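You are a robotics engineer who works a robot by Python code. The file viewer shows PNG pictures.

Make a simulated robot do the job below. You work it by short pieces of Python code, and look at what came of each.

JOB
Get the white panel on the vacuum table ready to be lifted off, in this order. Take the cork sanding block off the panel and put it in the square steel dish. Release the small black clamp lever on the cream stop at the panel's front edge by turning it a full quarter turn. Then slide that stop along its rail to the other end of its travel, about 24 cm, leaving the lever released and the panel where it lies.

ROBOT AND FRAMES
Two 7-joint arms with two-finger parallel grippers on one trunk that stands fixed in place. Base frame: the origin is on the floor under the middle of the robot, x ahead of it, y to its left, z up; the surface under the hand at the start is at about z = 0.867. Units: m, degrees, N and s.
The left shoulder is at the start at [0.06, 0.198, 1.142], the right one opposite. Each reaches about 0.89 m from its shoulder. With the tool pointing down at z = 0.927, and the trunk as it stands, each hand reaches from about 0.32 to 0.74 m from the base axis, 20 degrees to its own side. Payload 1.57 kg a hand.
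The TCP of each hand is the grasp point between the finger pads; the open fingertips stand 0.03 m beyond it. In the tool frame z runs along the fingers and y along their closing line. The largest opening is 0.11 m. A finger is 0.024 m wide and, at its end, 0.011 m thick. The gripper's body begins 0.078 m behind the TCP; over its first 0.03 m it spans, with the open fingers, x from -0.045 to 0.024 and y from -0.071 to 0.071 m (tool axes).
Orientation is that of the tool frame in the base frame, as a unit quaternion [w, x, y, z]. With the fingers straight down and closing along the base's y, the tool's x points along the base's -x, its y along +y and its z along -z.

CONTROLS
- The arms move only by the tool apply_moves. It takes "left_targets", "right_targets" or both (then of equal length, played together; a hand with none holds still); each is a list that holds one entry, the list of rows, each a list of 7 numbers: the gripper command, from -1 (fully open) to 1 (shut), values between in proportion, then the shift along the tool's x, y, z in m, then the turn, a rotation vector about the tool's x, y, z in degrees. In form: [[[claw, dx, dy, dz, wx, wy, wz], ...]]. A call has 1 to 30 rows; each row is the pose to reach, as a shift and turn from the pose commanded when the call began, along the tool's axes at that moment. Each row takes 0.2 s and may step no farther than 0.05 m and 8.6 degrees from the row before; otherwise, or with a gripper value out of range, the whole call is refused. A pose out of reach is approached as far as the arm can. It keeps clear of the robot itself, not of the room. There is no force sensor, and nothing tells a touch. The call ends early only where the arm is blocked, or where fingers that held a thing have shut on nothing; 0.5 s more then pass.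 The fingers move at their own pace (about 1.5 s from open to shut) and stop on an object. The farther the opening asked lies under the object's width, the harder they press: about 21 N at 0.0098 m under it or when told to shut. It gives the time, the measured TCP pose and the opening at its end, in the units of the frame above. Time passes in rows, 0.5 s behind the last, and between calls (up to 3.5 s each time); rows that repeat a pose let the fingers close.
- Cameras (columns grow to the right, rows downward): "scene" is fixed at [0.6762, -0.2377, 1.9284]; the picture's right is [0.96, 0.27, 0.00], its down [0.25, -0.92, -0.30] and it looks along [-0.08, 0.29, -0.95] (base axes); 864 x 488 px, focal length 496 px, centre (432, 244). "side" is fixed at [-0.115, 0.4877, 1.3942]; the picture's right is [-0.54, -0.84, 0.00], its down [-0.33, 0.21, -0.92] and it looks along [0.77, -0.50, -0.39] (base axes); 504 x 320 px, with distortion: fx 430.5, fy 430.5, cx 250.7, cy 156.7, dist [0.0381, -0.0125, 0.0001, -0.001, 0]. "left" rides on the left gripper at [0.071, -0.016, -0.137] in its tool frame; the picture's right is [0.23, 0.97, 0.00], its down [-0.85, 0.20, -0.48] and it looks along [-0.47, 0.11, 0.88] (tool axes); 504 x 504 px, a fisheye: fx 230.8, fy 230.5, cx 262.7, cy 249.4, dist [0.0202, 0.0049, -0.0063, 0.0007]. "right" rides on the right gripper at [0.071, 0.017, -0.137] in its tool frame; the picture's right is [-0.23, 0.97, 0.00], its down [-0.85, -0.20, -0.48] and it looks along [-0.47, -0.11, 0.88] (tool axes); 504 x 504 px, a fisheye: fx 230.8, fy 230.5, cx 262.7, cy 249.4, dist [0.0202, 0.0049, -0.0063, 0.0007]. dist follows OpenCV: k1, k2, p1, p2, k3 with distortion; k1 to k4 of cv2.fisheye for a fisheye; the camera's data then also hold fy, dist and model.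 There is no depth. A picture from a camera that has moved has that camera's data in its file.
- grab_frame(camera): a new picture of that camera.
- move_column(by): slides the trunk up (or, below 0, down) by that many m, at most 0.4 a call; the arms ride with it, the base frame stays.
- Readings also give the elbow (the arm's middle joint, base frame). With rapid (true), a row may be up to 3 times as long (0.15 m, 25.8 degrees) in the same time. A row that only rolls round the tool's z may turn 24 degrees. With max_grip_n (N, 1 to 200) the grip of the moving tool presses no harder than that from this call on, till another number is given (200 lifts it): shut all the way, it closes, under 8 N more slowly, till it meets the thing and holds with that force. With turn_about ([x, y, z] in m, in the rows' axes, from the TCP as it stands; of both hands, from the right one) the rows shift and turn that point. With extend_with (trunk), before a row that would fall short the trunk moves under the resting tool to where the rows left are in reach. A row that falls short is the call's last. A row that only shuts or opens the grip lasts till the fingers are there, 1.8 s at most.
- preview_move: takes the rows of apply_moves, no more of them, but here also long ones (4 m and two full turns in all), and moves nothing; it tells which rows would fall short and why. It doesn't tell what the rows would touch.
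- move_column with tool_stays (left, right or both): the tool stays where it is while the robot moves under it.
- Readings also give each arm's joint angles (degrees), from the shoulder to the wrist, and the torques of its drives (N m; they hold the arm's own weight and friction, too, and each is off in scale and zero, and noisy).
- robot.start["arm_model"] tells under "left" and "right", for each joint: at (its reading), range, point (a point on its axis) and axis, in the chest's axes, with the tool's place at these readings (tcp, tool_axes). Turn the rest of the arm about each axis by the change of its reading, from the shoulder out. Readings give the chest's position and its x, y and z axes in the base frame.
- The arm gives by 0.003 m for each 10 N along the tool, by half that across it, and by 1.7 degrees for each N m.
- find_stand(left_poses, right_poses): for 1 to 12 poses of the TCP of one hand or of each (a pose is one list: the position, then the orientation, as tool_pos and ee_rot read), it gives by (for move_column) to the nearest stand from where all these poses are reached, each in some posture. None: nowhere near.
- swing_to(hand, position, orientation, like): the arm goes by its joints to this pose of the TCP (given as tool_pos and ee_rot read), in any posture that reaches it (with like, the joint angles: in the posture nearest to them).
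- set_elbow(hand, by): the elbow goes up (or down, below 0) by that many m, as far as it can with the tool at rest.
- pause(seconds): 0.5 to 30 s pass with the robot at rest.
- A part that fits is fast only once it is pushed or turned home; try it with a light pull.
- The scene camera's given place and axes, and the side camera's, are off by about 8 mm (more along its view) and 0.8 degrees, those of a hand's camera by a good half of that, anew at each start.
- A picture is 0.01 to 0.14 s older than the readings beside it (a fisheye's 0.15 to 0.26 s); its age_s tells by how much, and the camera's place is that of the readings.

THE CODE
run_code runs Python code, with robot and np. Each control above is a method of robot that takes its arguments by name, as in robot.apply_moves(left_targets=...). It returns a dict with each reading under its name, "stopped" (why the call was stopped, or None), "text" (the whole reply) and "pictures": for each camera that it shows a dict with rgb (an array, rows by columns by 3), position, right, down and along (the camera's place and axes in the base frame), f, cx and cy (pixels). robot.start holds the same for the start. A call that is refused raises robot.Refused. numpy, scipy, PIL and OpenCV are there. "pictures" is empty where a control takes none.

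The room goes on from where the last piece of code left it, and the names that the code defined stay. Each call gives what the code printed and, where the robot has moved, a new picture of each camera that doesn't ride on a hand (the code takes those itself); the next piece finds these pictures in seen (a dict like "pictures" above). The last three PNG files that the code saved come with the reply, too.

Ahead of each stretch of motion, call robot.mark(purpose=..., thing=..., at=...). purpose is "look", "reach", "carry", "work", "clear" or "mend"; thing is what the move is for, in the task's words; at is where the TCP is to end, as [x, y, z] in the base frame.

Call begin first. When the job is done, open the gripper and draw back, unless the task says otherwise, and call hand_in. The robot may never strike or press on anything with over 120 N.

Request:
begin()

```text
The code runs in /workdir/runs/start0.
clock: 0.0
left_tool_pos: [0.3471, 0.307, 1.1731]
left_ee_rot: [-0.001, 0.0, 1.0, 0.0]
left_gripper_width: 0.11
left_joint angles: [40.6, -19.6, 30.6, 114.1, -10.0, 79.2, -9.6]
left_joint torques: [-1.37, -5.62, 1.67, -6.98, -0.05, 0.13, 0.05]
left_elbow: [0.0157, 0.2463, 1.4466]
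right_tool_pos: [0.4624, -0.0185, 1.1745]
right_ee_rot: [0.001, -0.002, 1.0, 0.0]
right_gripper_width: 0.11
right_joint angles: [-63.9, 27.2, -41.4, 86.6, -0.6, 80.8, 24.6]
right_joint torques: [-3.6, -9.16, -0.12, -6.52, -0.02, 0.06, 0.03]
right_elbow: [0.1522, -0.1605, 1.435]
trunk travel left (down, up): [-0.59, 0.0]
chest position: [0.0011, 0.0013, 1.1416]
chest axes: [[1.0, -0.0002, -0.001], [0.0002, 1.0, -0.0006], [0.001, 0.0006, 1.0]]
at 0 s; pictures: scene, side
```

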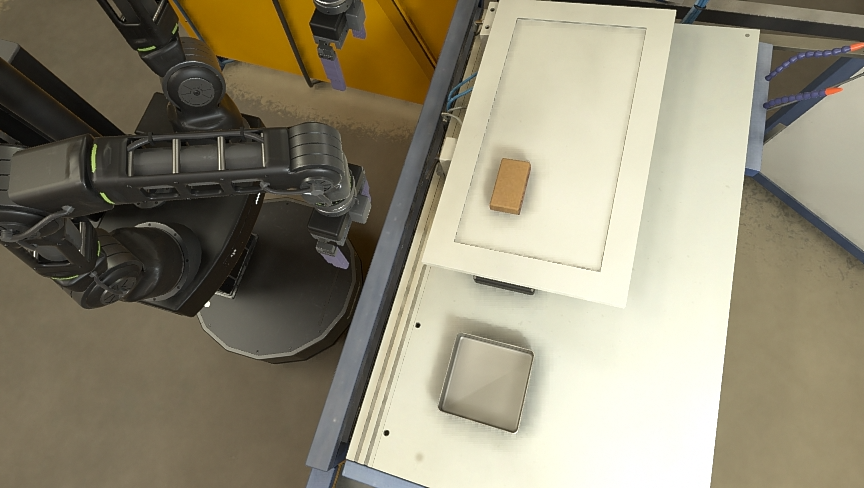

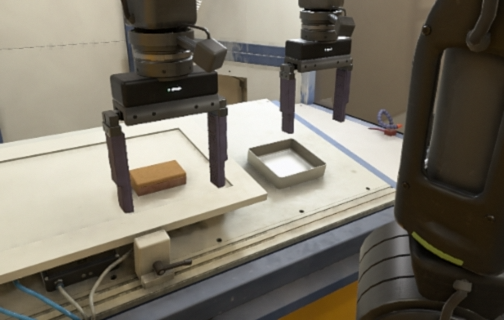

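```python
import cv2, json
from PIL import Image
print(robot.start.keys())
print({k:v for k,v in robot.start.items() if k not in('pictures','text')})
P={}
for c in ['scene','side','left','right']:
    r=robot.grab_frame(camera=c)
    P[c]=r['pictures'][c]
    print(c,{k:v for k,v in P[c].items() if k!='rgb'})
def save(im,name,box=None,s=1):
    if box is not None: im=im[box[1]:box[3],box[0]:box[2]]
    im=cv2.resize(im,None,fx=s,fy=s,interpolation=cv2.INTER_CUBIC)
    Image.fromarray(im).save(name)
save(P['left']['rgb'],'l.png',s=2);save(P['right']['rgb'],'r.png',s=2)
save(P['side']['rgb'],'s.png',(0,140,400,320),4)
```

```text
dict_keys(['stopped', 'text', 'clock', 'left_tool_pos', 'left_ee_rot', 'left_gripper_width', 'left_joint angles', 'left_joint torques', 'left_elbow', 'right_tool_pos', 'right_ee_rot', 'right_gripper_width', 'right_joint angles', 'right_joint torques', 'right_elbow', 'trunk travel left (down, up)', 'chest position', 'chest axes', 'pictures', 'arm_model'])
{'stopped': None, 'clock': 0.0, 'left_tool_pos': [0.3471, 0.307, 1.1731], 'left_ee_rot': [-0.001, 0.0, 1.0, 0.0], 'left_gripper_width': 0.11, 'left_joint angles': [40.6, -19.6, 30.6, 114.1, -10.0, 79.2, -9.6], 'left_joint torques': [-1.37, -5.62, 1.67, -6.98, -0.05, 0.13, 0.05], 'left_elbow': [0.0157, 0.2463, 1.4466], 'right_tool_pos': [0.4624, -0.0185, 1.1745], 'right_ee_rot': [0.001, -0.002, 1.0, 0.0], 'right_gripper_width': 0.11, 'right_joint angles': [-63.9, 27.2, -41.4, 86.6, -0.6, 80.8, 24.6], 'right_joint torques': [-3.6, -9.16, -0.12, -6.52, -0.02, 0.06, 0.03], 'right_elbow': [0.1522, -0.1605, 1.435], 'trunk travel left (down, up)': [-0.59, 0.0], 'chest position': [0.0011, 0.0013, 1.1416], 'chest axes': [[1.0, -0.0002, -0.001], [0.0002, 1.0, -0.0006], [0.001, 0.0006, 1.0]], 'arm_model': {'left':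 {'at': [40.62, -19.58, 30.61, 114.05, -10.02, 79.16, -9.6], 'range': [[-129.0, 129.0], [-84.0, 118.0], [-147.0, 147.0], [2.0, 147.0], [-164.0, 164.0], [-81.0, 81.0], [-172.0, 172.0]], 'point': [[0.059, 0.1428, -0.1502], [0.0589, 0.1977, 0.0004], [0.0353, 0.2086, 0.0891], [0.0144, 0.2422, 0.3041], [0.1237, 0.2671, 0.3189], [0.3444, 0.3043, 0.2763], [0.3445, 0.3044, 0.2063]], 'axis': [[-0.0009, 0.3423, 0.9396], [-0.6507, 0.7132, -0.2605], [0.2553, -0.1175, -0.9597], [-0.196, 0.9657, -0.1704], [-0.9687, -0.1636, 0.187], [-0.1664, 0.9861, 0.0005], [-0.001, -0.0007, 1.0]], 'slides': [False, False, False, False, False, False, False], 'tcp': [0.3446, 0.3045, 0.0333], 'tool_axes': [[-1.0, 0.0004, -0.001], [0.0004, 1.0, 0.0007], [0.001, 0.0007, -1.0]]}, 'right': {'at': [-63.87, 27.17, -41.4, 86.56, -0.65, 80.78, 24.6], 'range': [[-129.0, 129.0], [-84.0, 118.0], [-147.0, 147.0], [2.0, 147.0], [-164.0, 164.0], [-81.0, 81.0], [-172.0, 172.0]], 'point': [[0.059, -0.1441, -0.1504], [0.0589, -0.1992, 0.0002], [0.0774, -0.1918, 0.0904], [0.1525, -0.16, 0.2932], [0.2541, -0.114, 0.3121], [0.4587, -0.0204, 0.2766], [0.459, -0.0203, 0.2066]], 'axis': [[0.0009, 0.3435, -0.9392], [-0.898, 0.4136, 0.1504], [0.2001, 0.0794, 0.9766], [-0.4143, 0.9101, 0.0109], [0.8983, 0.4108, -0.156], [-0.4159, 0.9094, -0.0002], [0.0039, 0.0015, -1.0]], 'slides': [False, False, False, False, False, False, False], 'tcp': [0.4597, -0.0201, 0.0336], 'tool_axes': [[-1.0, 0.0003, -0.0039], [0.0003, 1.0, 0.0015], [0.0039, 0.0015, -1.0]]}}}
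scene {'position': array([ 0.6762, -0.2377,  1.9284]), 'right': array([0.9639, 0.2661, 0.    ]), 'down': array([ 0.254 , -0.9202, -0.2977]), 'along': array([-0.0792,  0.287 , -0.9546]), 'f': 496.1, 'cx': 432.0, 'cy': 244.0, 'age_s': 0.096}
side {'position': array([-0.115 ,  0.4877,  1.3942]), 'right': array([-0.5432, -0.8396,  0.    ]), 'down': array([-0.3252,  0.2104, -0.922 ]), 'along': array([ 0.7741, -0.5008, -0.3873]), 'f': 430.5, 'cx': 250.7, 'cy': 156.7, 'fy': 430.5, 'dist': array([ 0.0381, -0.0125,  0.0001, -0.001 ,  0.    ]), 'model': 'radial', 'age_s': 0.08}
left {'position': array([0.2746, 0.289 , 1.3114]), 'right': array([-0.2278,  0.9737, -0.0011]), 'down': array([0.8552, 0.2005, 0.478 ]), 'along': array([ 0.4656,  0.1079, -0.8784]), 'f': 230.8, 'cx': 262.7, 'cy': 249.4, 'fy': 230.5, 'dist': array([ 0.0202,  0.0049, -0.0063,  0.0007]), 'model': 'fisheye', 'age_s': 0.186}
right {'position': array([ 0.3898, -0.0016,  1.3113]), 'right': array([0.2278, 0.9737, 0.0011]), 'down': array([ 0.8539, -0.2003,  0.4803]), 'along': array([ 0.4679, -0.1085, -0.8771]), 'f': 230.8, 'cx': 262.7, 'cy': 249.4, 'fy': 230.5, 'dist': array([ 0.0202,  0.0049, -0.0063,  0.0007]), 'model': 'fisheye', 'age_s': 0.214}
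at 0 s; pictures: l.png, r.png, s.png
```

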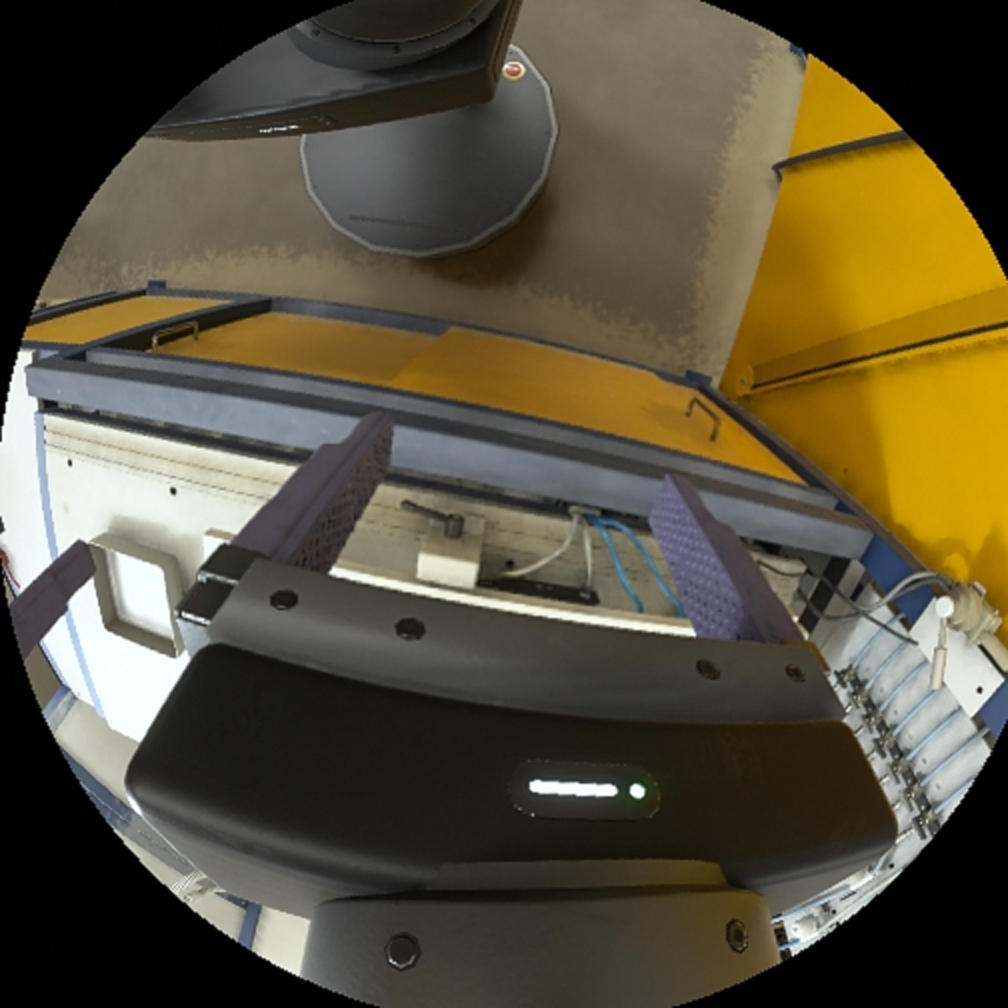

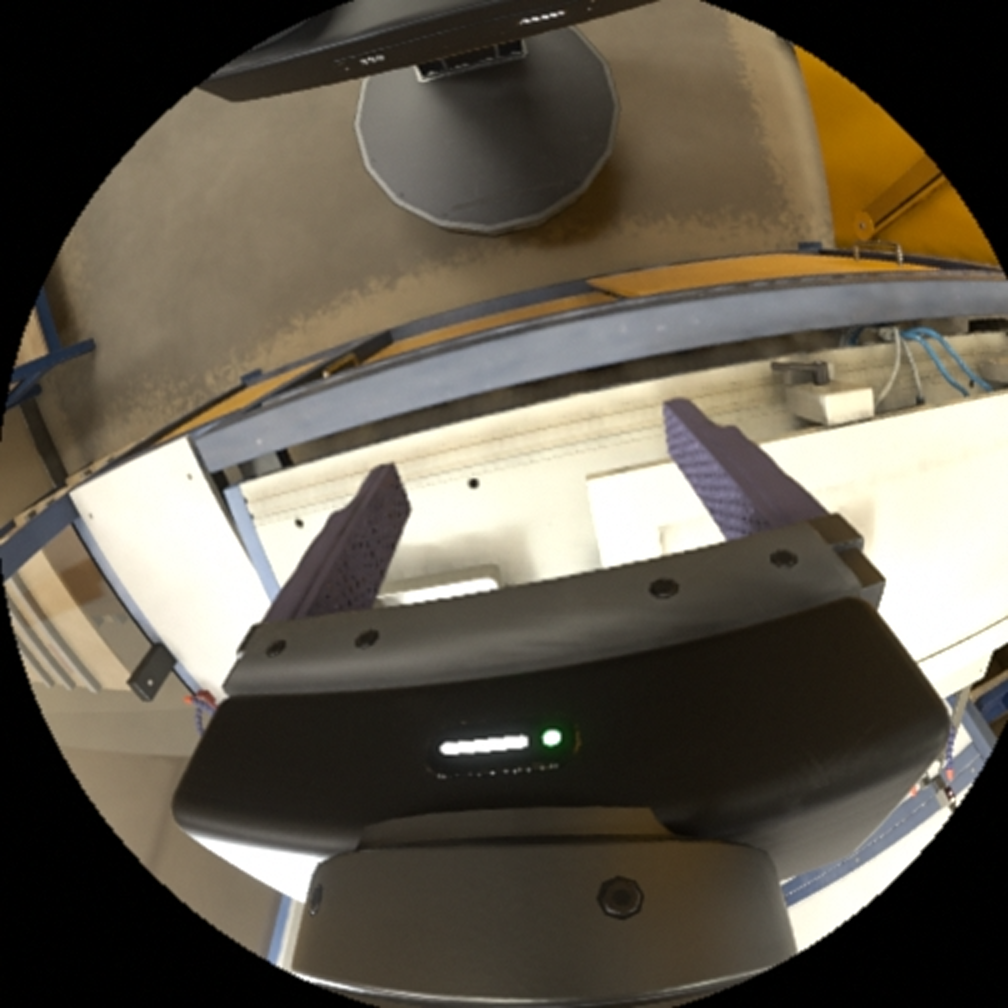

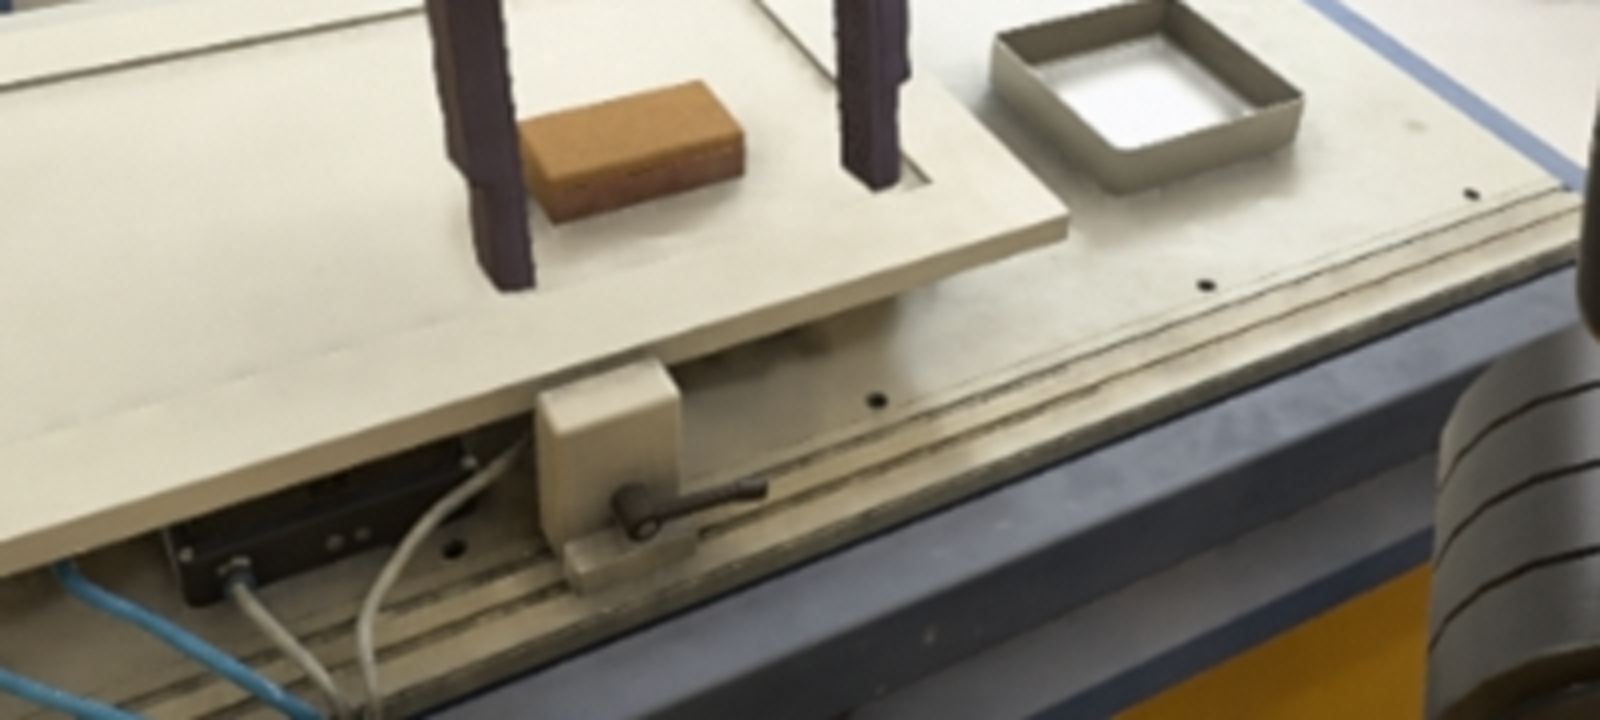

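```python
save(P['left']['rgb'],'l.png',(180,225,310,320),10);save(P['right']['rgb'],'r.png',(365,150,465,230),12)
save(P['scene']['rgb'],'s.png',(400,90,560,300),6)
```

```text
at 0 s; pictures: l.png, r.png, s.png
```

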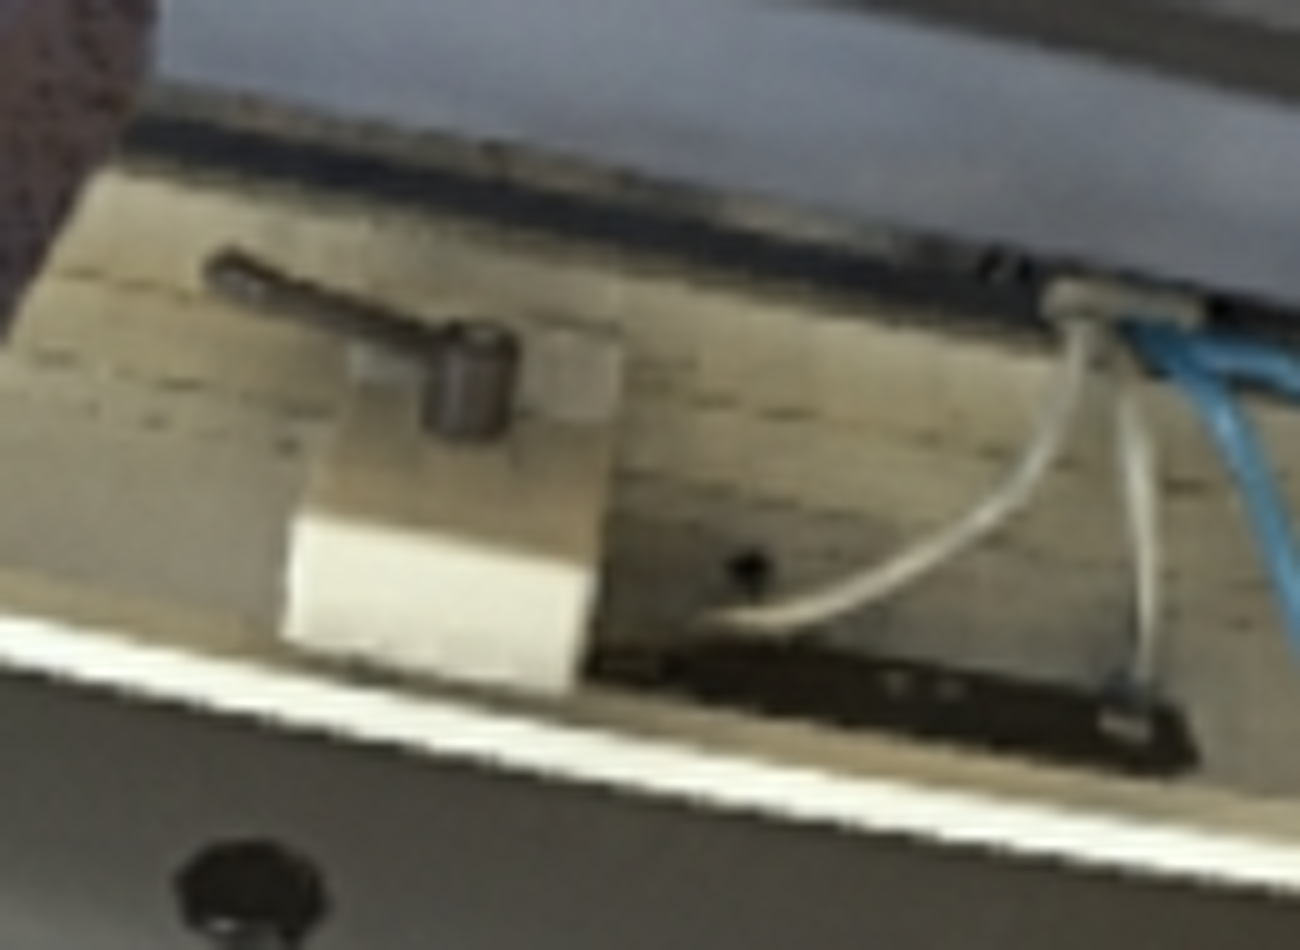

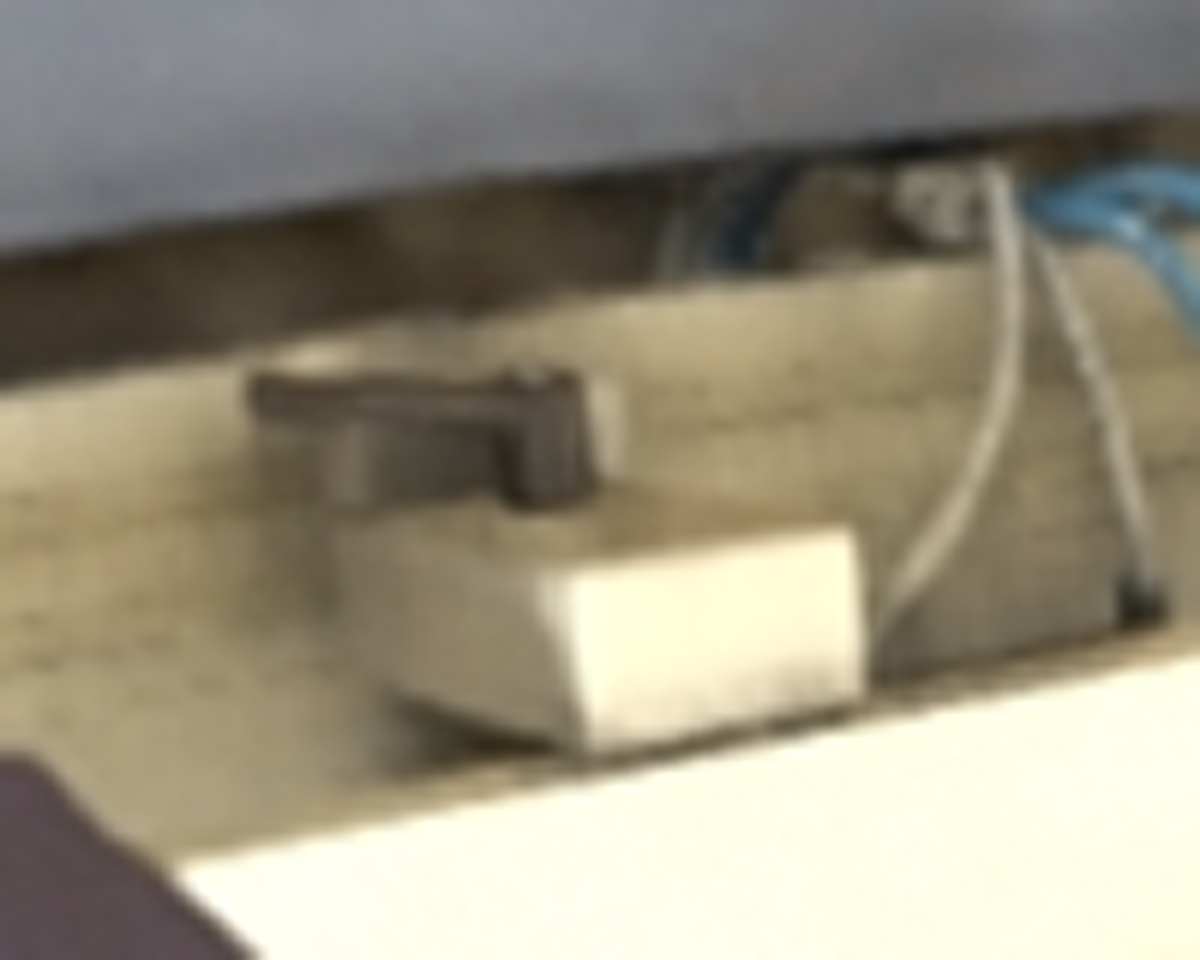

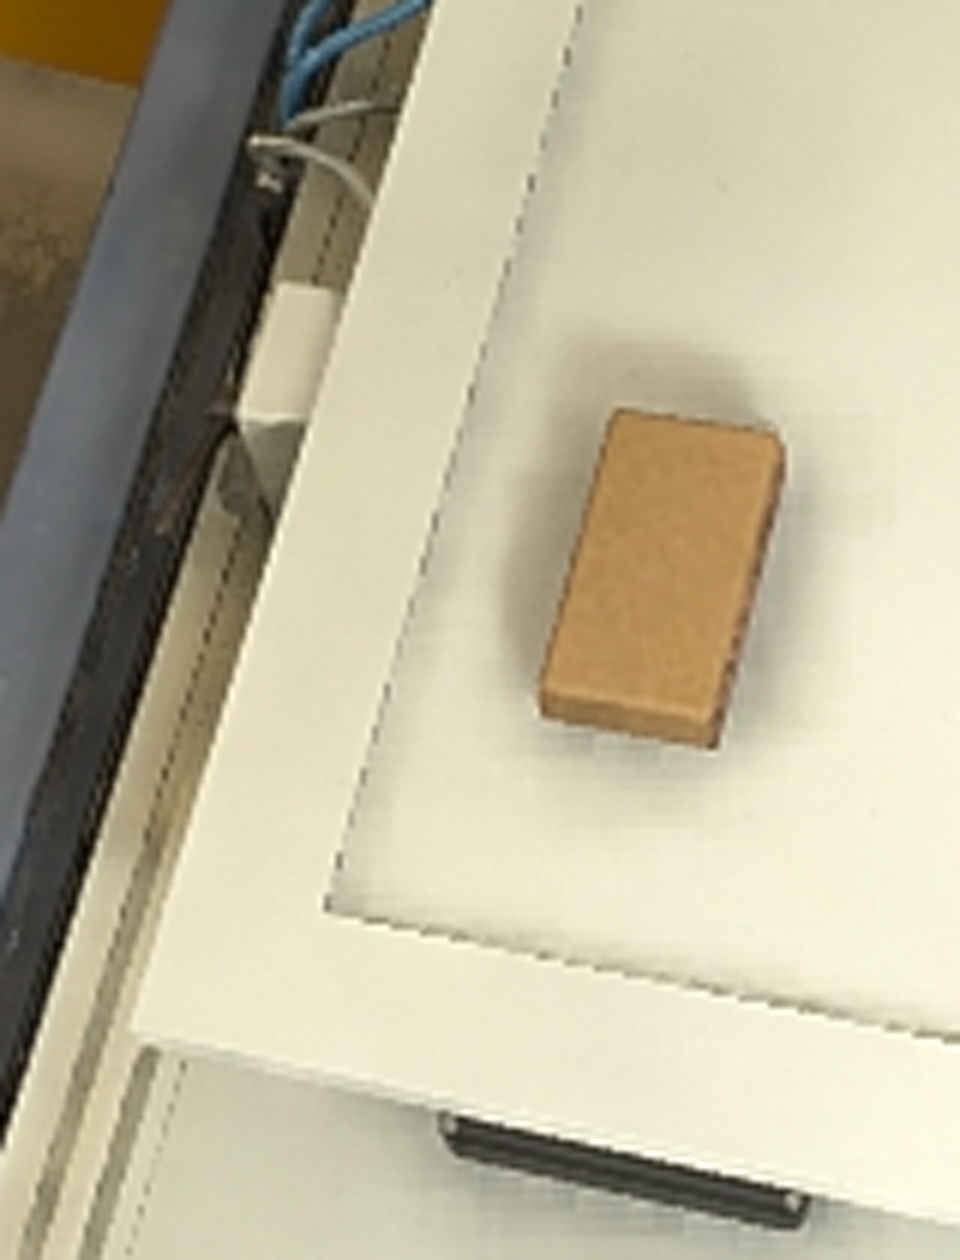

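```python
save(P['scene']['rgb'],'s.png',(370,250,560,450),6)
save(P['side']['rgb'],'l.png',(220,125,380,225),9)
save(P['side']['rgb'],'r.png',(110,150,230,300),9)
```

```text
at 0 s; pictures: s.png, l.png, r.png
```

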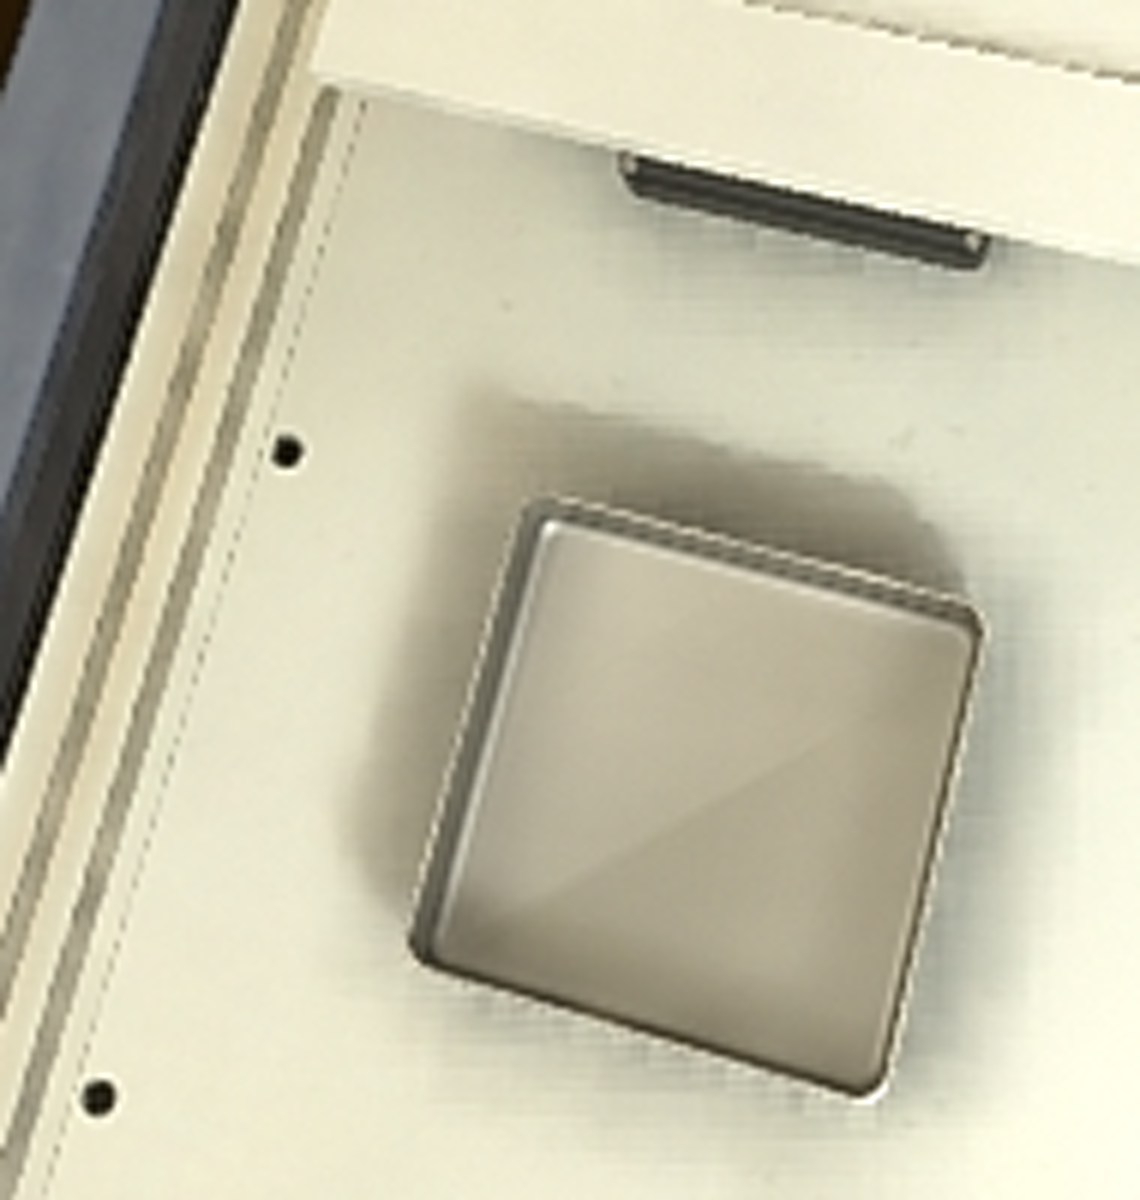

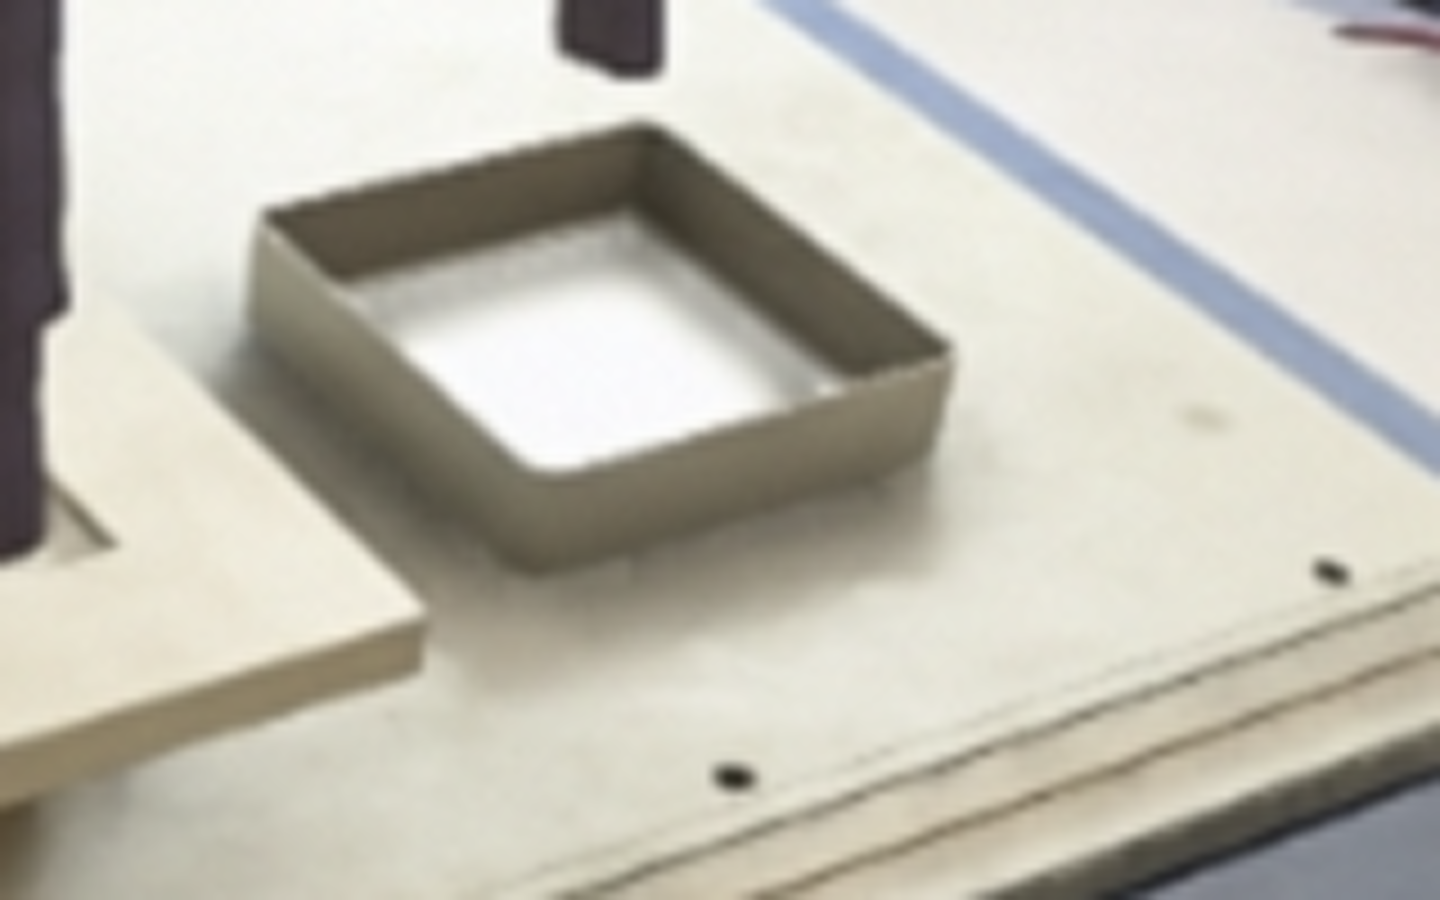

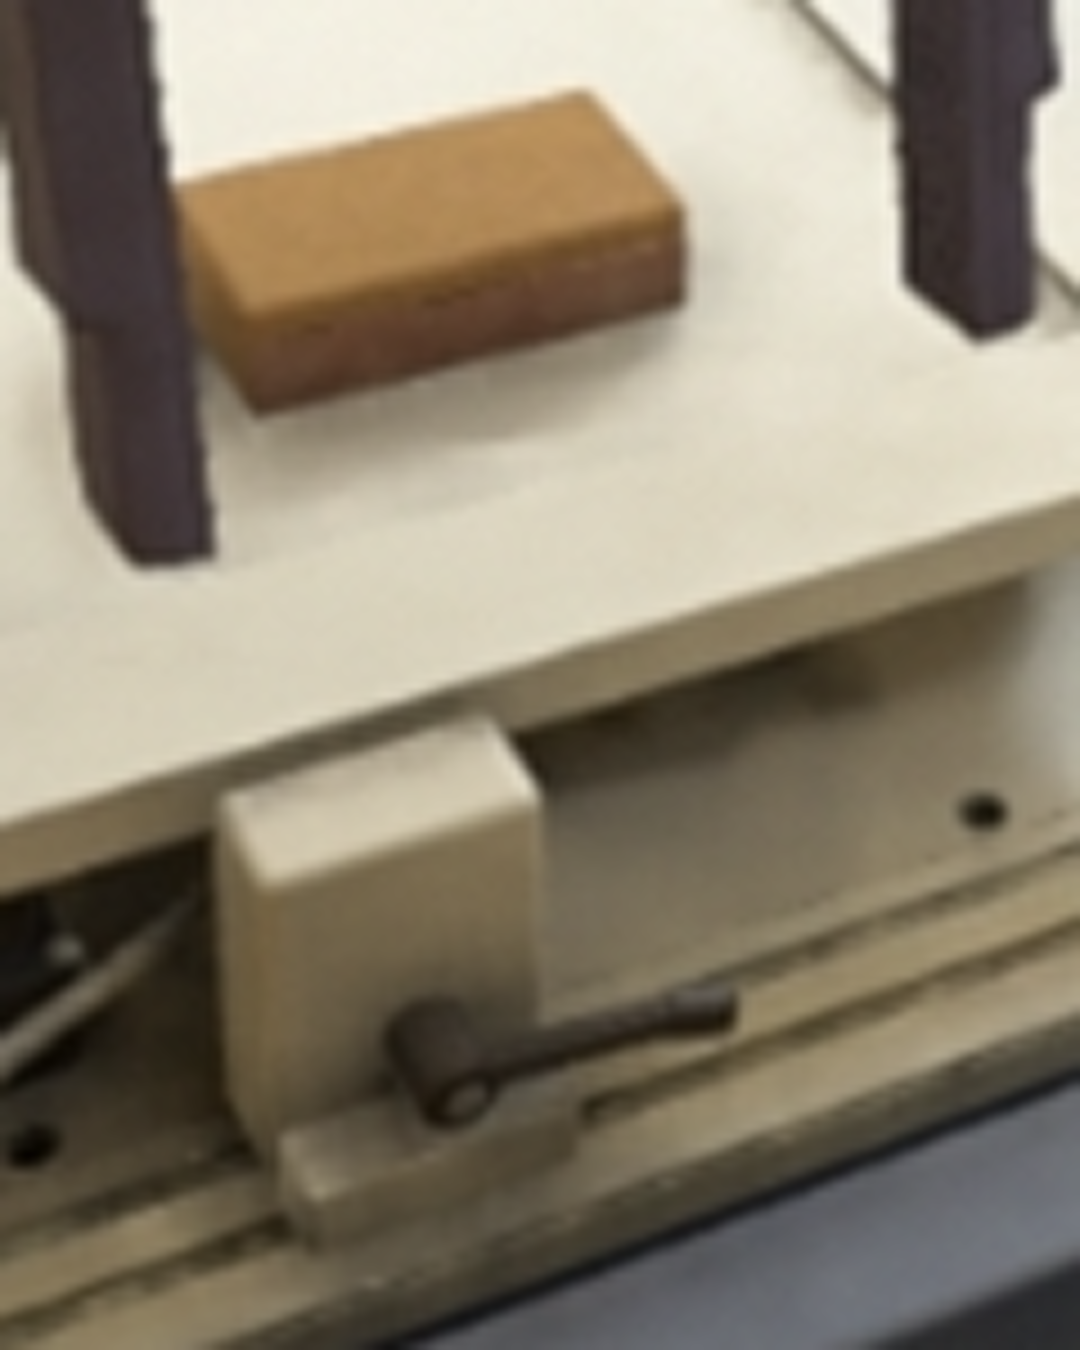

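```python
from scipy.spatial.transform import Rotation as Rot, Slerp
from scipy.optimize import least_squares
def camR(c): 
    M=np.array([c['right'],c['down'],c['along']]).T
    u,s,vt=np.linalg.svd(M); return u@vt
def proj(c,X,d=np.zeros(6)):
    R0=camR(c); R=R0@Rot.from_rotvec(d[3:]).as_matrix(); p=np.array(c['position'])+R0@d[:3]
    q=(np.asarray(X)-p)@R
    m=c.get('model'); fy=c.get('fy',c['f'])
    if m=='fisheye':
        r=np.hypot(q[...,0],q[...,1]); th=np.arctan2(r,q[...,2]); k=c['dist']
        td=th*(1+k[0]*th**2+k[1]*th**4+k[2]*th**6+k[3]*th**8)
        x=q[...,0]/r*td; y=q[...,1]/r*td
    else:
        x=q[...,0]/q[...,2]; y=q[...,1]/q[...,2]
        if m=='radial':
            k1,k2,p1,p2,k3=c['dist']; r2=x*x+y*y; f=1+k1*r2+k2*r2**2+k3*r2**3
            x,y=x*f+2*p1*x*y+p2*(r2+2*x*x), y*f+p1*(r2+2*y*y)+2*p2*x*y
    return np.stack([c['f']*x+c['cx'],fy*y+c['cy']],-1)
def Z(o,s): return lambda u,v:(o[0]+u/s,o[1]+v/s)
L10=Z((180,225),10);R12=Z((365,150),12);S6=Z((400,90),6);S6b=Z((370,250),6);D9=Z((220,125),9);D9b=Z((110,150),9);H=Z((0,0),2)
obs={
'sFL':dict(left=L10(590,568),right=R12(854,528),scene=S6(275,283),side=D9b(268,885)),
'sFR':dict(left=L10(295,515),right=R12(558,575),scene=S6(236,417),side=D9b(540,800)),
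'sBR':dict(left=L10(281,638),right=R12(586,754),side=D9b(485,712)),
'sBL':dict(left=L10(572,691),right=R12(864,693),side=D9b(220,797)),
'pan':dict(scene=S6(130,1030),side=D9(426,612),right=H(586,478),left=H(204,532)),
'hA':dict(scene=S6b(287,452),side=D9(734,777),right=H(473.5,483),left=H(173,491)),
'hB':dict(scene=S6b(99,1098),side=D9(1331,572),right=H(299,523),left=H(69,463)),
'hD':dict(side=D9b(32,1145),left=L10(748,568)),
'tip':dict(left=L10(210,268),right=R12(250,393),side=D9b(738,1005)),
'hub':dict(left=L10(478,335),right=R12(538,377),side=D9b(466,1098)),
'b1':dict(scene=S6(612,408),side=D9b(248,315)),
'b2':dict(scene=S6(540,686),side=D9b(686,205)),
'b3':dict(scene=S6(714,714),side=D9b(588,88)),
'd1':dict(scene=S6b(533,499),side=D9(540,475)),
'd2':dict(scene=S6b(412,958),side=D9(953,352)),
'd3':dict(scene=S6b(878,1098),side=D9(648,120)),
'd4':dict(scene=S6b(982,610),side=D9(260,215)),
'pin':dict(scene=S6(326,908),side=D9(120,545),right=H(660,527)),
}
cams={k:(P[k],k) for k in P}
def BA(obs,cams,fixed={},extra=None,show=True):
    names=[n for n in obs if n not in fixed]; cn=['scene','side','left','right']
    def unpack(x):
        D={c:x[6*i:6*i+6] for i,c in enumerate(cn)}
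        X={n:x[24+3*i:27+3*i] for i,n in enumerate(names)}; X.update(fixed); return D,X
    def res(x):
        D,X=unpack(x); r=[]
        for c in cn:
            s=1 if c in('scene','side') else .55
            r+=list(D[c][:3]/(np.array([.005,.005,.008])*s))+list(D[c][3:]/(np.radians(.5)*s))
        for n in obs:
            for c,uv in obs[n].items():
                r+=list((proj(cams[c][0],X[n],D[cams[c][1]])-uv)/.5)
        if extra: r+=list(extra(X))
        return np.array(r)
    x0=np.r_[np.zeros(24),np.tile([.6,.1,.9],len(names))]
    s=least_squares(res,x0,x_scale=.01); s=least_squares(res,s.x,loss='soft_l1',f_scale=2,x_scale=.01); D,X=unpack(s.x)
    if show:
        for c in cn: print(c,(D[c][:3]*1000).round(1),np.degrees(D[c][3:]).round(2))
        for n in obs: print(n,np.round(X[n],4),{c:round(float(np.linalg.norm(proj(cams[c][0],X[n],D[cams[c][1]])-uv)),1) for c,uv in obs[n].items()})
    return D,X
D,X=BA(obs,cams)
def ray(c,uv,d=np.zeros(6)):
    R0=camR(c); R=R0@Rot.from_rotvec(d[3:]).as_matrix(); p=np.array(c['position'])+R0@d[:3]
    def v(a):
        t=np.hypot(*a)+1e-12; return R@np.r_[a/t*np.sin(t),np.cos(t)]
    s=least_squares(lambda a:proj(c,p+v(a),d)-uv,(np.array(uv)-[c['cx'],c['cy']])/c['f']*.8+1e-4)
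    return p,v(s.x)
def onz(cn,uv,z):
    p,v=ray(cams[cn][0],uv,D[cams[cn][1]]); return p+v*(z-p[2])/v[2]
def q2R(q): return Rot.from_quat([q[1],q[2],q[3],q[0]]).as_matrix()
def R2q(R):
    q=Rot.from_matrix(R).as_quat(); return [q[3],q[0],q[1],q[2]]
def overlay(c,d,pts,name,box,s):
    im=c['rgb'][box[1]:box[3],box[0]:box[2]]; im=cv2.resize(im,None,fx=s,fy=s,interpolation=cv2.INTER_CUBIC).copy()
    for p in pts:
        uv=(proj(c,p,d)-box[:2])*s; cv2.circle(im,tuple(int(round(a)) for a in uv),3,(255,0,0),-1)
    Image.fromarray(im).save(name)
def tips(st,h):
    p=np.array(st[h+'_tool_pos']);R=q2R(st[h+'_ee_rot']);w=st[h+'_gripper_width']/2
    return [p+R@[sx*.012,sy*(w+t),.03] for sx in(-1,1) for sy in(-1,1) for t in(0,.011)]
T=tips(robot.start,'left')+tips(robot.start,'right')
overlay(P['side'],D['side'],T,'s.png',(90,90,360,230),5)
overlay(P['scene'],D['scene'],T,'l.png',(290,10,400,280),5)
overlay(P['left'],D['left'],T,'r.png',(0,180,400,330),4)
```

```text
scene [-2.6 -1.6 -7.8] [ 0.08 -0.64 -0.13]
side [-2.   0.2  7.2] [ 0.41 -0.41 -0.06]
left [-0.1 -2.2  1. ] [0.14 0.18 0.21]
right [ 0.6  1.6 -0. ] [-0.04 -0.04  0.06]
sFL [0.5423 0.3051 0.9504] {'left': 0.2, 'right': 0.3, 'scene': 0.2, 'side': 0.1}
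sFR [0.5435 0.2472 0.9487] {'left': 0.4, 'right': 0.7, 'scene': 0.5, 'side': 0.3}
sBR [0.5708 0.2479 0.9552] {'left': 0.2, 'right': 0.1, 'side': 0.2}
sBL [0.5688 0.3057 0.9562] {'left': 0.5, 'right': 0.2, 'side': 0.3}
pan [0.5711 0.0099 0.9634] {'scene': 0.3, 'side': 1.0, 'right': 0.7, 'left': 0.3}
hA [ 0.5935 -0.1052  0.8746] {'scene': 0.1, 'side': 0.1, 'right': 0.1, 'left': 0.1}
hB [ 0.5934 -0.3286  0.8761] {'scene': 0.1, 'side': 0.4, 'right': 0.3, 'left': 0.2}
hD [0.5918 0.3454 0.8729] {'side': 0.2, 'left': 0.3}
tip [0.5224 0.2164 0.8993] {'left': 0.4, 'right': 0.2, 'side': 0.2}
hub [0.5269 0.2747 0.8977] {'left': 0.3, 'right': 0.4, 'side': 0.4}
b1 [0.6752 0.2576 1.0073] {'scene': 0.2, 'side': 0.2}
b2 [0.6758 0.1505 1.0077] {'scene': 0.2, 'side': 0.2}
b3 [0.733  0.1511 1.0181] {'scene': 0.2, 'side': 0.2}
d1 [ 0.6817 -0.1044  0.9287] {'scene': 0.1, 'side': 0.1}
d2 [ 0.6816 -0.2564  0.9309] {'scene': 0.0, 'side': 0.0}
d3 [ 0.8301 -0.2561  0.9593] {'scene': 0.2, 'side': 0.3}
d4 [ 0.8293 -0.104   0.9587] {'scene': 0.1, 'side': 0.2}
pin [0.6251 0.0656 0.9763] {'scene': 0.0, 'side': 0.5, 'right': 0.4}
at 0 s; pictures: s.png, l.png, r.png
```

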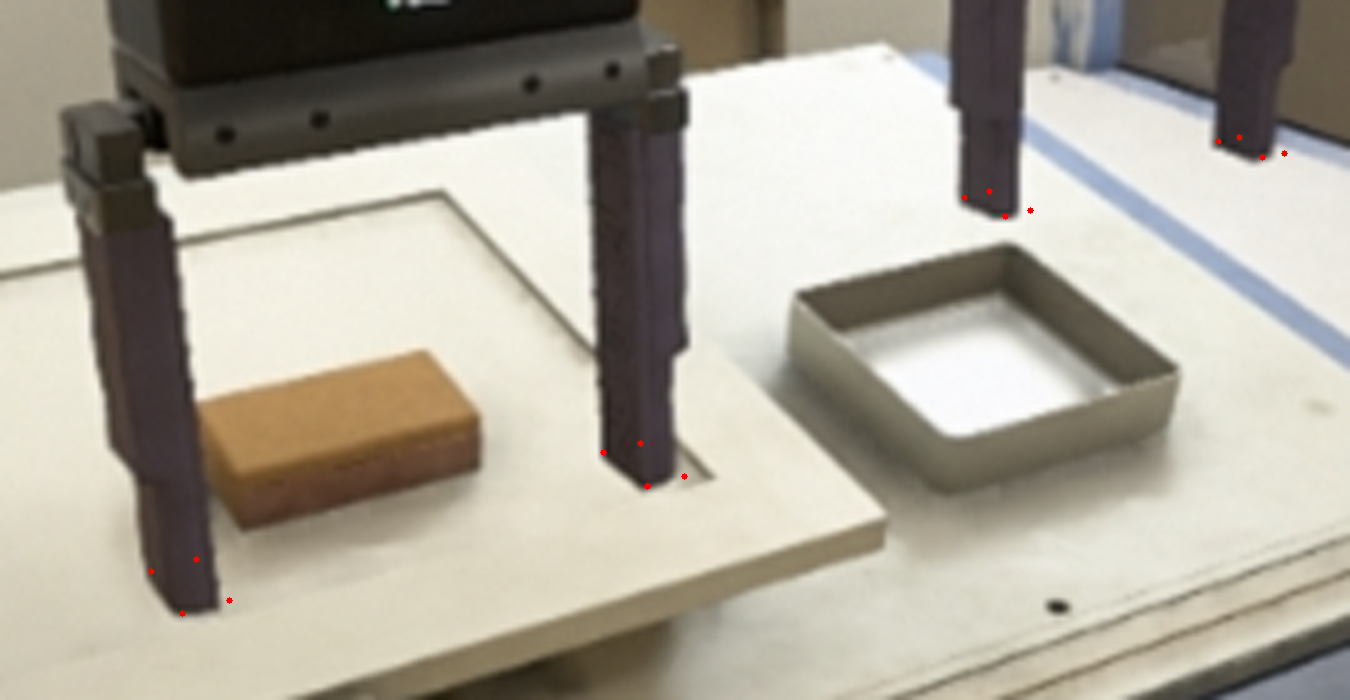

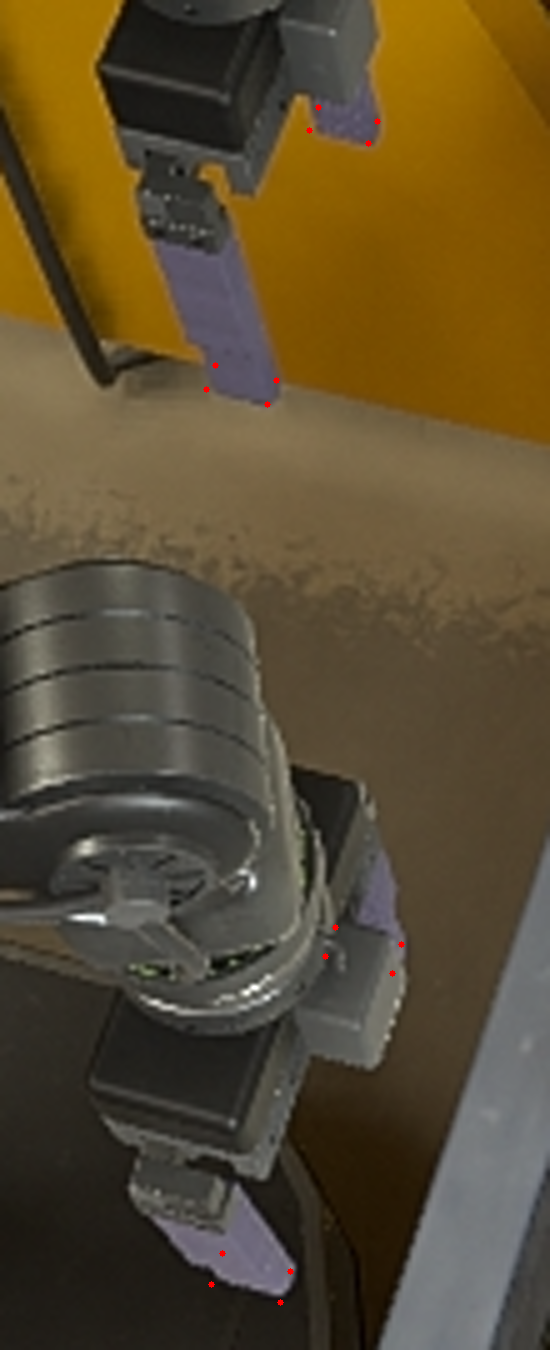

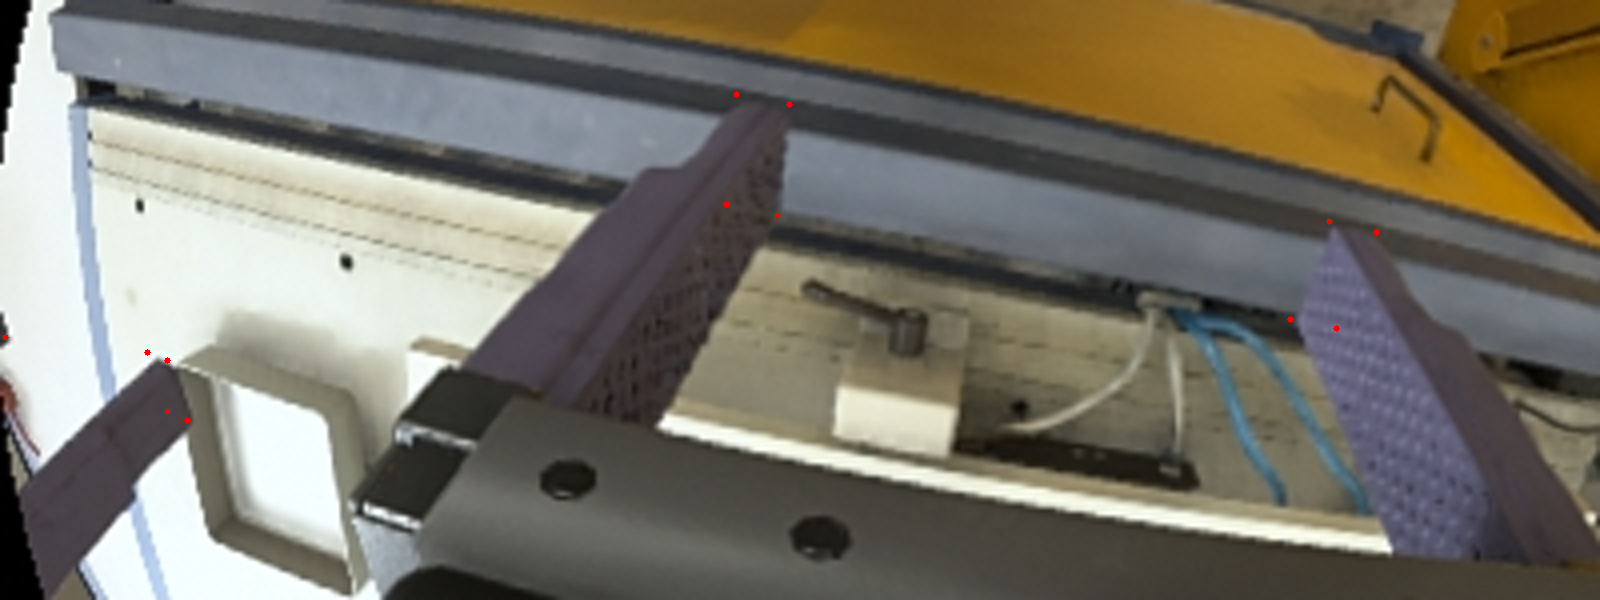

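```python
save(P['scene']['rgb'],'s.png',(570,240,660,330),10)
save(P['side']['rgb'],'l.png',(150,100,250,160),12)
save(P['scene']['rgb'],'r.png',(290,400,400,488),10)
AM=robot.start['arm_model']
def fk(h,q,chest=np.array([0.0011,0.0013,1.1416])):
    m=AM[h]; R=np.eye(3); t=np.zeros(3); pts=[]
    for i in range(7):
        p=np.array(m['point'][i]); a=np.array(m['axis'][i]); a=a/np.linalg.norm(a)
        pts.append(R@p+t+chest)
        Ri=Rot.from_rotvec(a*np.radians(q[i]-m['at'][i])).as_matrix()
        t=t+R@(p-Ri@p); R=R@Ri
    return R@np.array(m['tcp'])+t+chest, R@np.array(m['tool_axes']).T, np.array(pts)
def ik(h,p,R,q0,chest=np.array([0.0011,0.0013,1.1416])):
    rg=np.array(AM[h]['range']); q0=np.clip(q0,rg[:,0]+1,rg[:,1]-1)
    def f(q):
        a,b,_=fk(h,q,chest); return np.r_[(a-p)*1000,np.degrees(Rot.from_matrix(b@R.T).as_rotvec())*3,(q-q0)*.002]
    s=least_squares(f,q0,bounds=(rg[:,0],rg[:,1])); return s.x,np.linalg.norm(s.fun[:6])
al=np.radians(11.2); eu=np.array([np.cos(al),0,np.sin(al)]); ey=np.array([0,1.,0]); en=np.cross(eu,ey)
def rot(a,d): return Rot.from_rotvec(np.array(a)*np.radians(d)).as_matrix()
R0=np.array([-eu,ey,-en]).T
bc=(X['b1']+X['b3'])/2; dc=(X['d1']+X['d2']+X['d3']+X['d4'])/4
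print(bc,dc)
for n in X: print(n,np.round([X[n]@eu,X[n]@ey,X[n]@en],4))
for L in (20,25,30,35,40):
    Rg=rot(eu,-L)@rot(en,-90)@R0
    pg=bc-.011*en+.008*ey-Rg[:,2]*.02
    q,e=ik('left',pg,Rg,AM['left']['at']); print(L,'pick',pg.round(3),q.round(0),round(e,1))
    q2,e=ik('left',pg+.05*en,Rg,q); print('   above',q2.round(0),round(e,1))
    for yaw in(60,75,90):
        Ry=rot(en,yaw); Rp=Ry@Rg; pp=dc-.006*en-.006*eu+Ry@(pg-bc)
        q3,e=ik('left',pp,Rp,q); print('   place',yaw,pp.round(3),q3.round(0),round(e,1))
```

```text
[0.70408273 0.20435296 1.01272322] [ 0.75569653 -0.18022505  0.94440105]
sFL [0.7166 0.3051 0.827 ]
sFR [0.7174 0.2472 0.8251]
sBR [0.7454 0.2479 0.8262]
sBL [0.7437 0.3057 0.8275]
pan [0.7473 0.0099 0.8341]
hA [ 0.7521 -0.1052  0.7427]
hB [ 0.7522 -0.3286  0.7441]
hD [0.75   0.3454 0.7414]
tip [0.6871 0.2164 0.7807]
hub [0.6912 0.2747 0.7782]
b1 [0.8579 0.2576 0.857 ]
b2 [0.8586 0.1505 0.8572]
b3 [0.9168 0.1511 0.8564]
d1 [ 0.8492 -0.1044  0.7786]
d2 [ 0.8494 -0.2564  0.7808]
d3 [ 1.0007 -0.2561  0.7798]
d4 [ 0.9997 -0.104   0.7794]
pin [0.8028 0.0656 0.8363]
20 pick [0.703 0.219 1.02 ] [ 20.  56.  33.  49. -28.  71. -89.] 0.0
   above [ 19.  52.  34.  48. -27.  76. -88.] 0.0
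   place 60 [ 0.737 -0.173  0.942] [-29.  93.  -3.  13. -22.  55.   4.] 3.0
   place 75 [ 0.735 -0.176  0.942] [-32.  94.  -8.  13. -23.  55.  23.] 5.6
   place 90 [ 0.735 -0.18   0.942] [-34.  94. -11.  13. -26.  56.  42.] 12.5
25 pick [0.703 0.221 1.02 ] [ 22.  57.  35.  46. -24.  73. -93.] 0.0
   above [ 21.  53.  36.  46. -23.  77. -91.] 0.0
   place 60 [ 0.736 -0.172  0.942] [-28.  81.   3.  37. -35.  40.  13.] 0.0
   place 75 [ 0.734 -0.176  0.941] [-31.  84.  -0.  33. -40.  44.  34.] 0.0
   place 90 [ 0.733 -0.18   0.941] [-34.  95.  -7.  13. -35.  55.  46.] 2.9
30 pick [0.703 0.222 1.019] [ 24.  60.  37.  43. -21.  74. -96.] 0.0
   above [ 23.  55.  38.  44. -20.  78. -94.] 0.0
   place 60 [ 0.734 -0.171  0.941] [-35.  76. -15.  50. -15.  26.   9.] 0.0
   place 75 [ 0.733 -0.176  0.94 ] [-40.  80. -22.  46. -21.  30.  34.] 0.0
   place 90 [ 0.732 -0.18   0.94 ] [-37.  87.  -9.  33. -43.  44.  58.] 0.0
35 pick [0.703 0.224 1.018] [ 25.  62.  38.  39. -17.  77. -99.] 0.0
   above [ 24.  57.  39.  40. -16.  80. -97.] 0.0
   place 60 [ 0.733 -0.17   0.939] [-42.  76. -28.  58.  11.  15.  -6.] 0.0
   place 75 [ 0.731 -0.175  0.939] [-51.  83. -42.  54.   9.  19.  23.] 0.0
   place 90 [ 0.731 -0.18   0.939] [-48.  87. -34.  43. -21.  33.  59.] 0.0
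40 pick [0.703 0.225 1.017] [  25.   66.   39.   34.  -14.   81. -103.] 0.0
   above [  22.   57.   26.   38.    0.   81. -104.] 1.5
   place 60 [ 0.732 -0.17   0.938] [   1.   85.   55.   64. -121.   42.   50.] 0.0
   place 75 [ 0.73  -0.175  0.938] [  -8.   85.   47.   61. -123.   49.   72.] 0.0
   place 90 [ 0.73  -0.18   0.938] [-57.  93. -56.  50.   6.  25.  52.] 0.0
at 0 s; pictures: s.png, l.png, r.png
```

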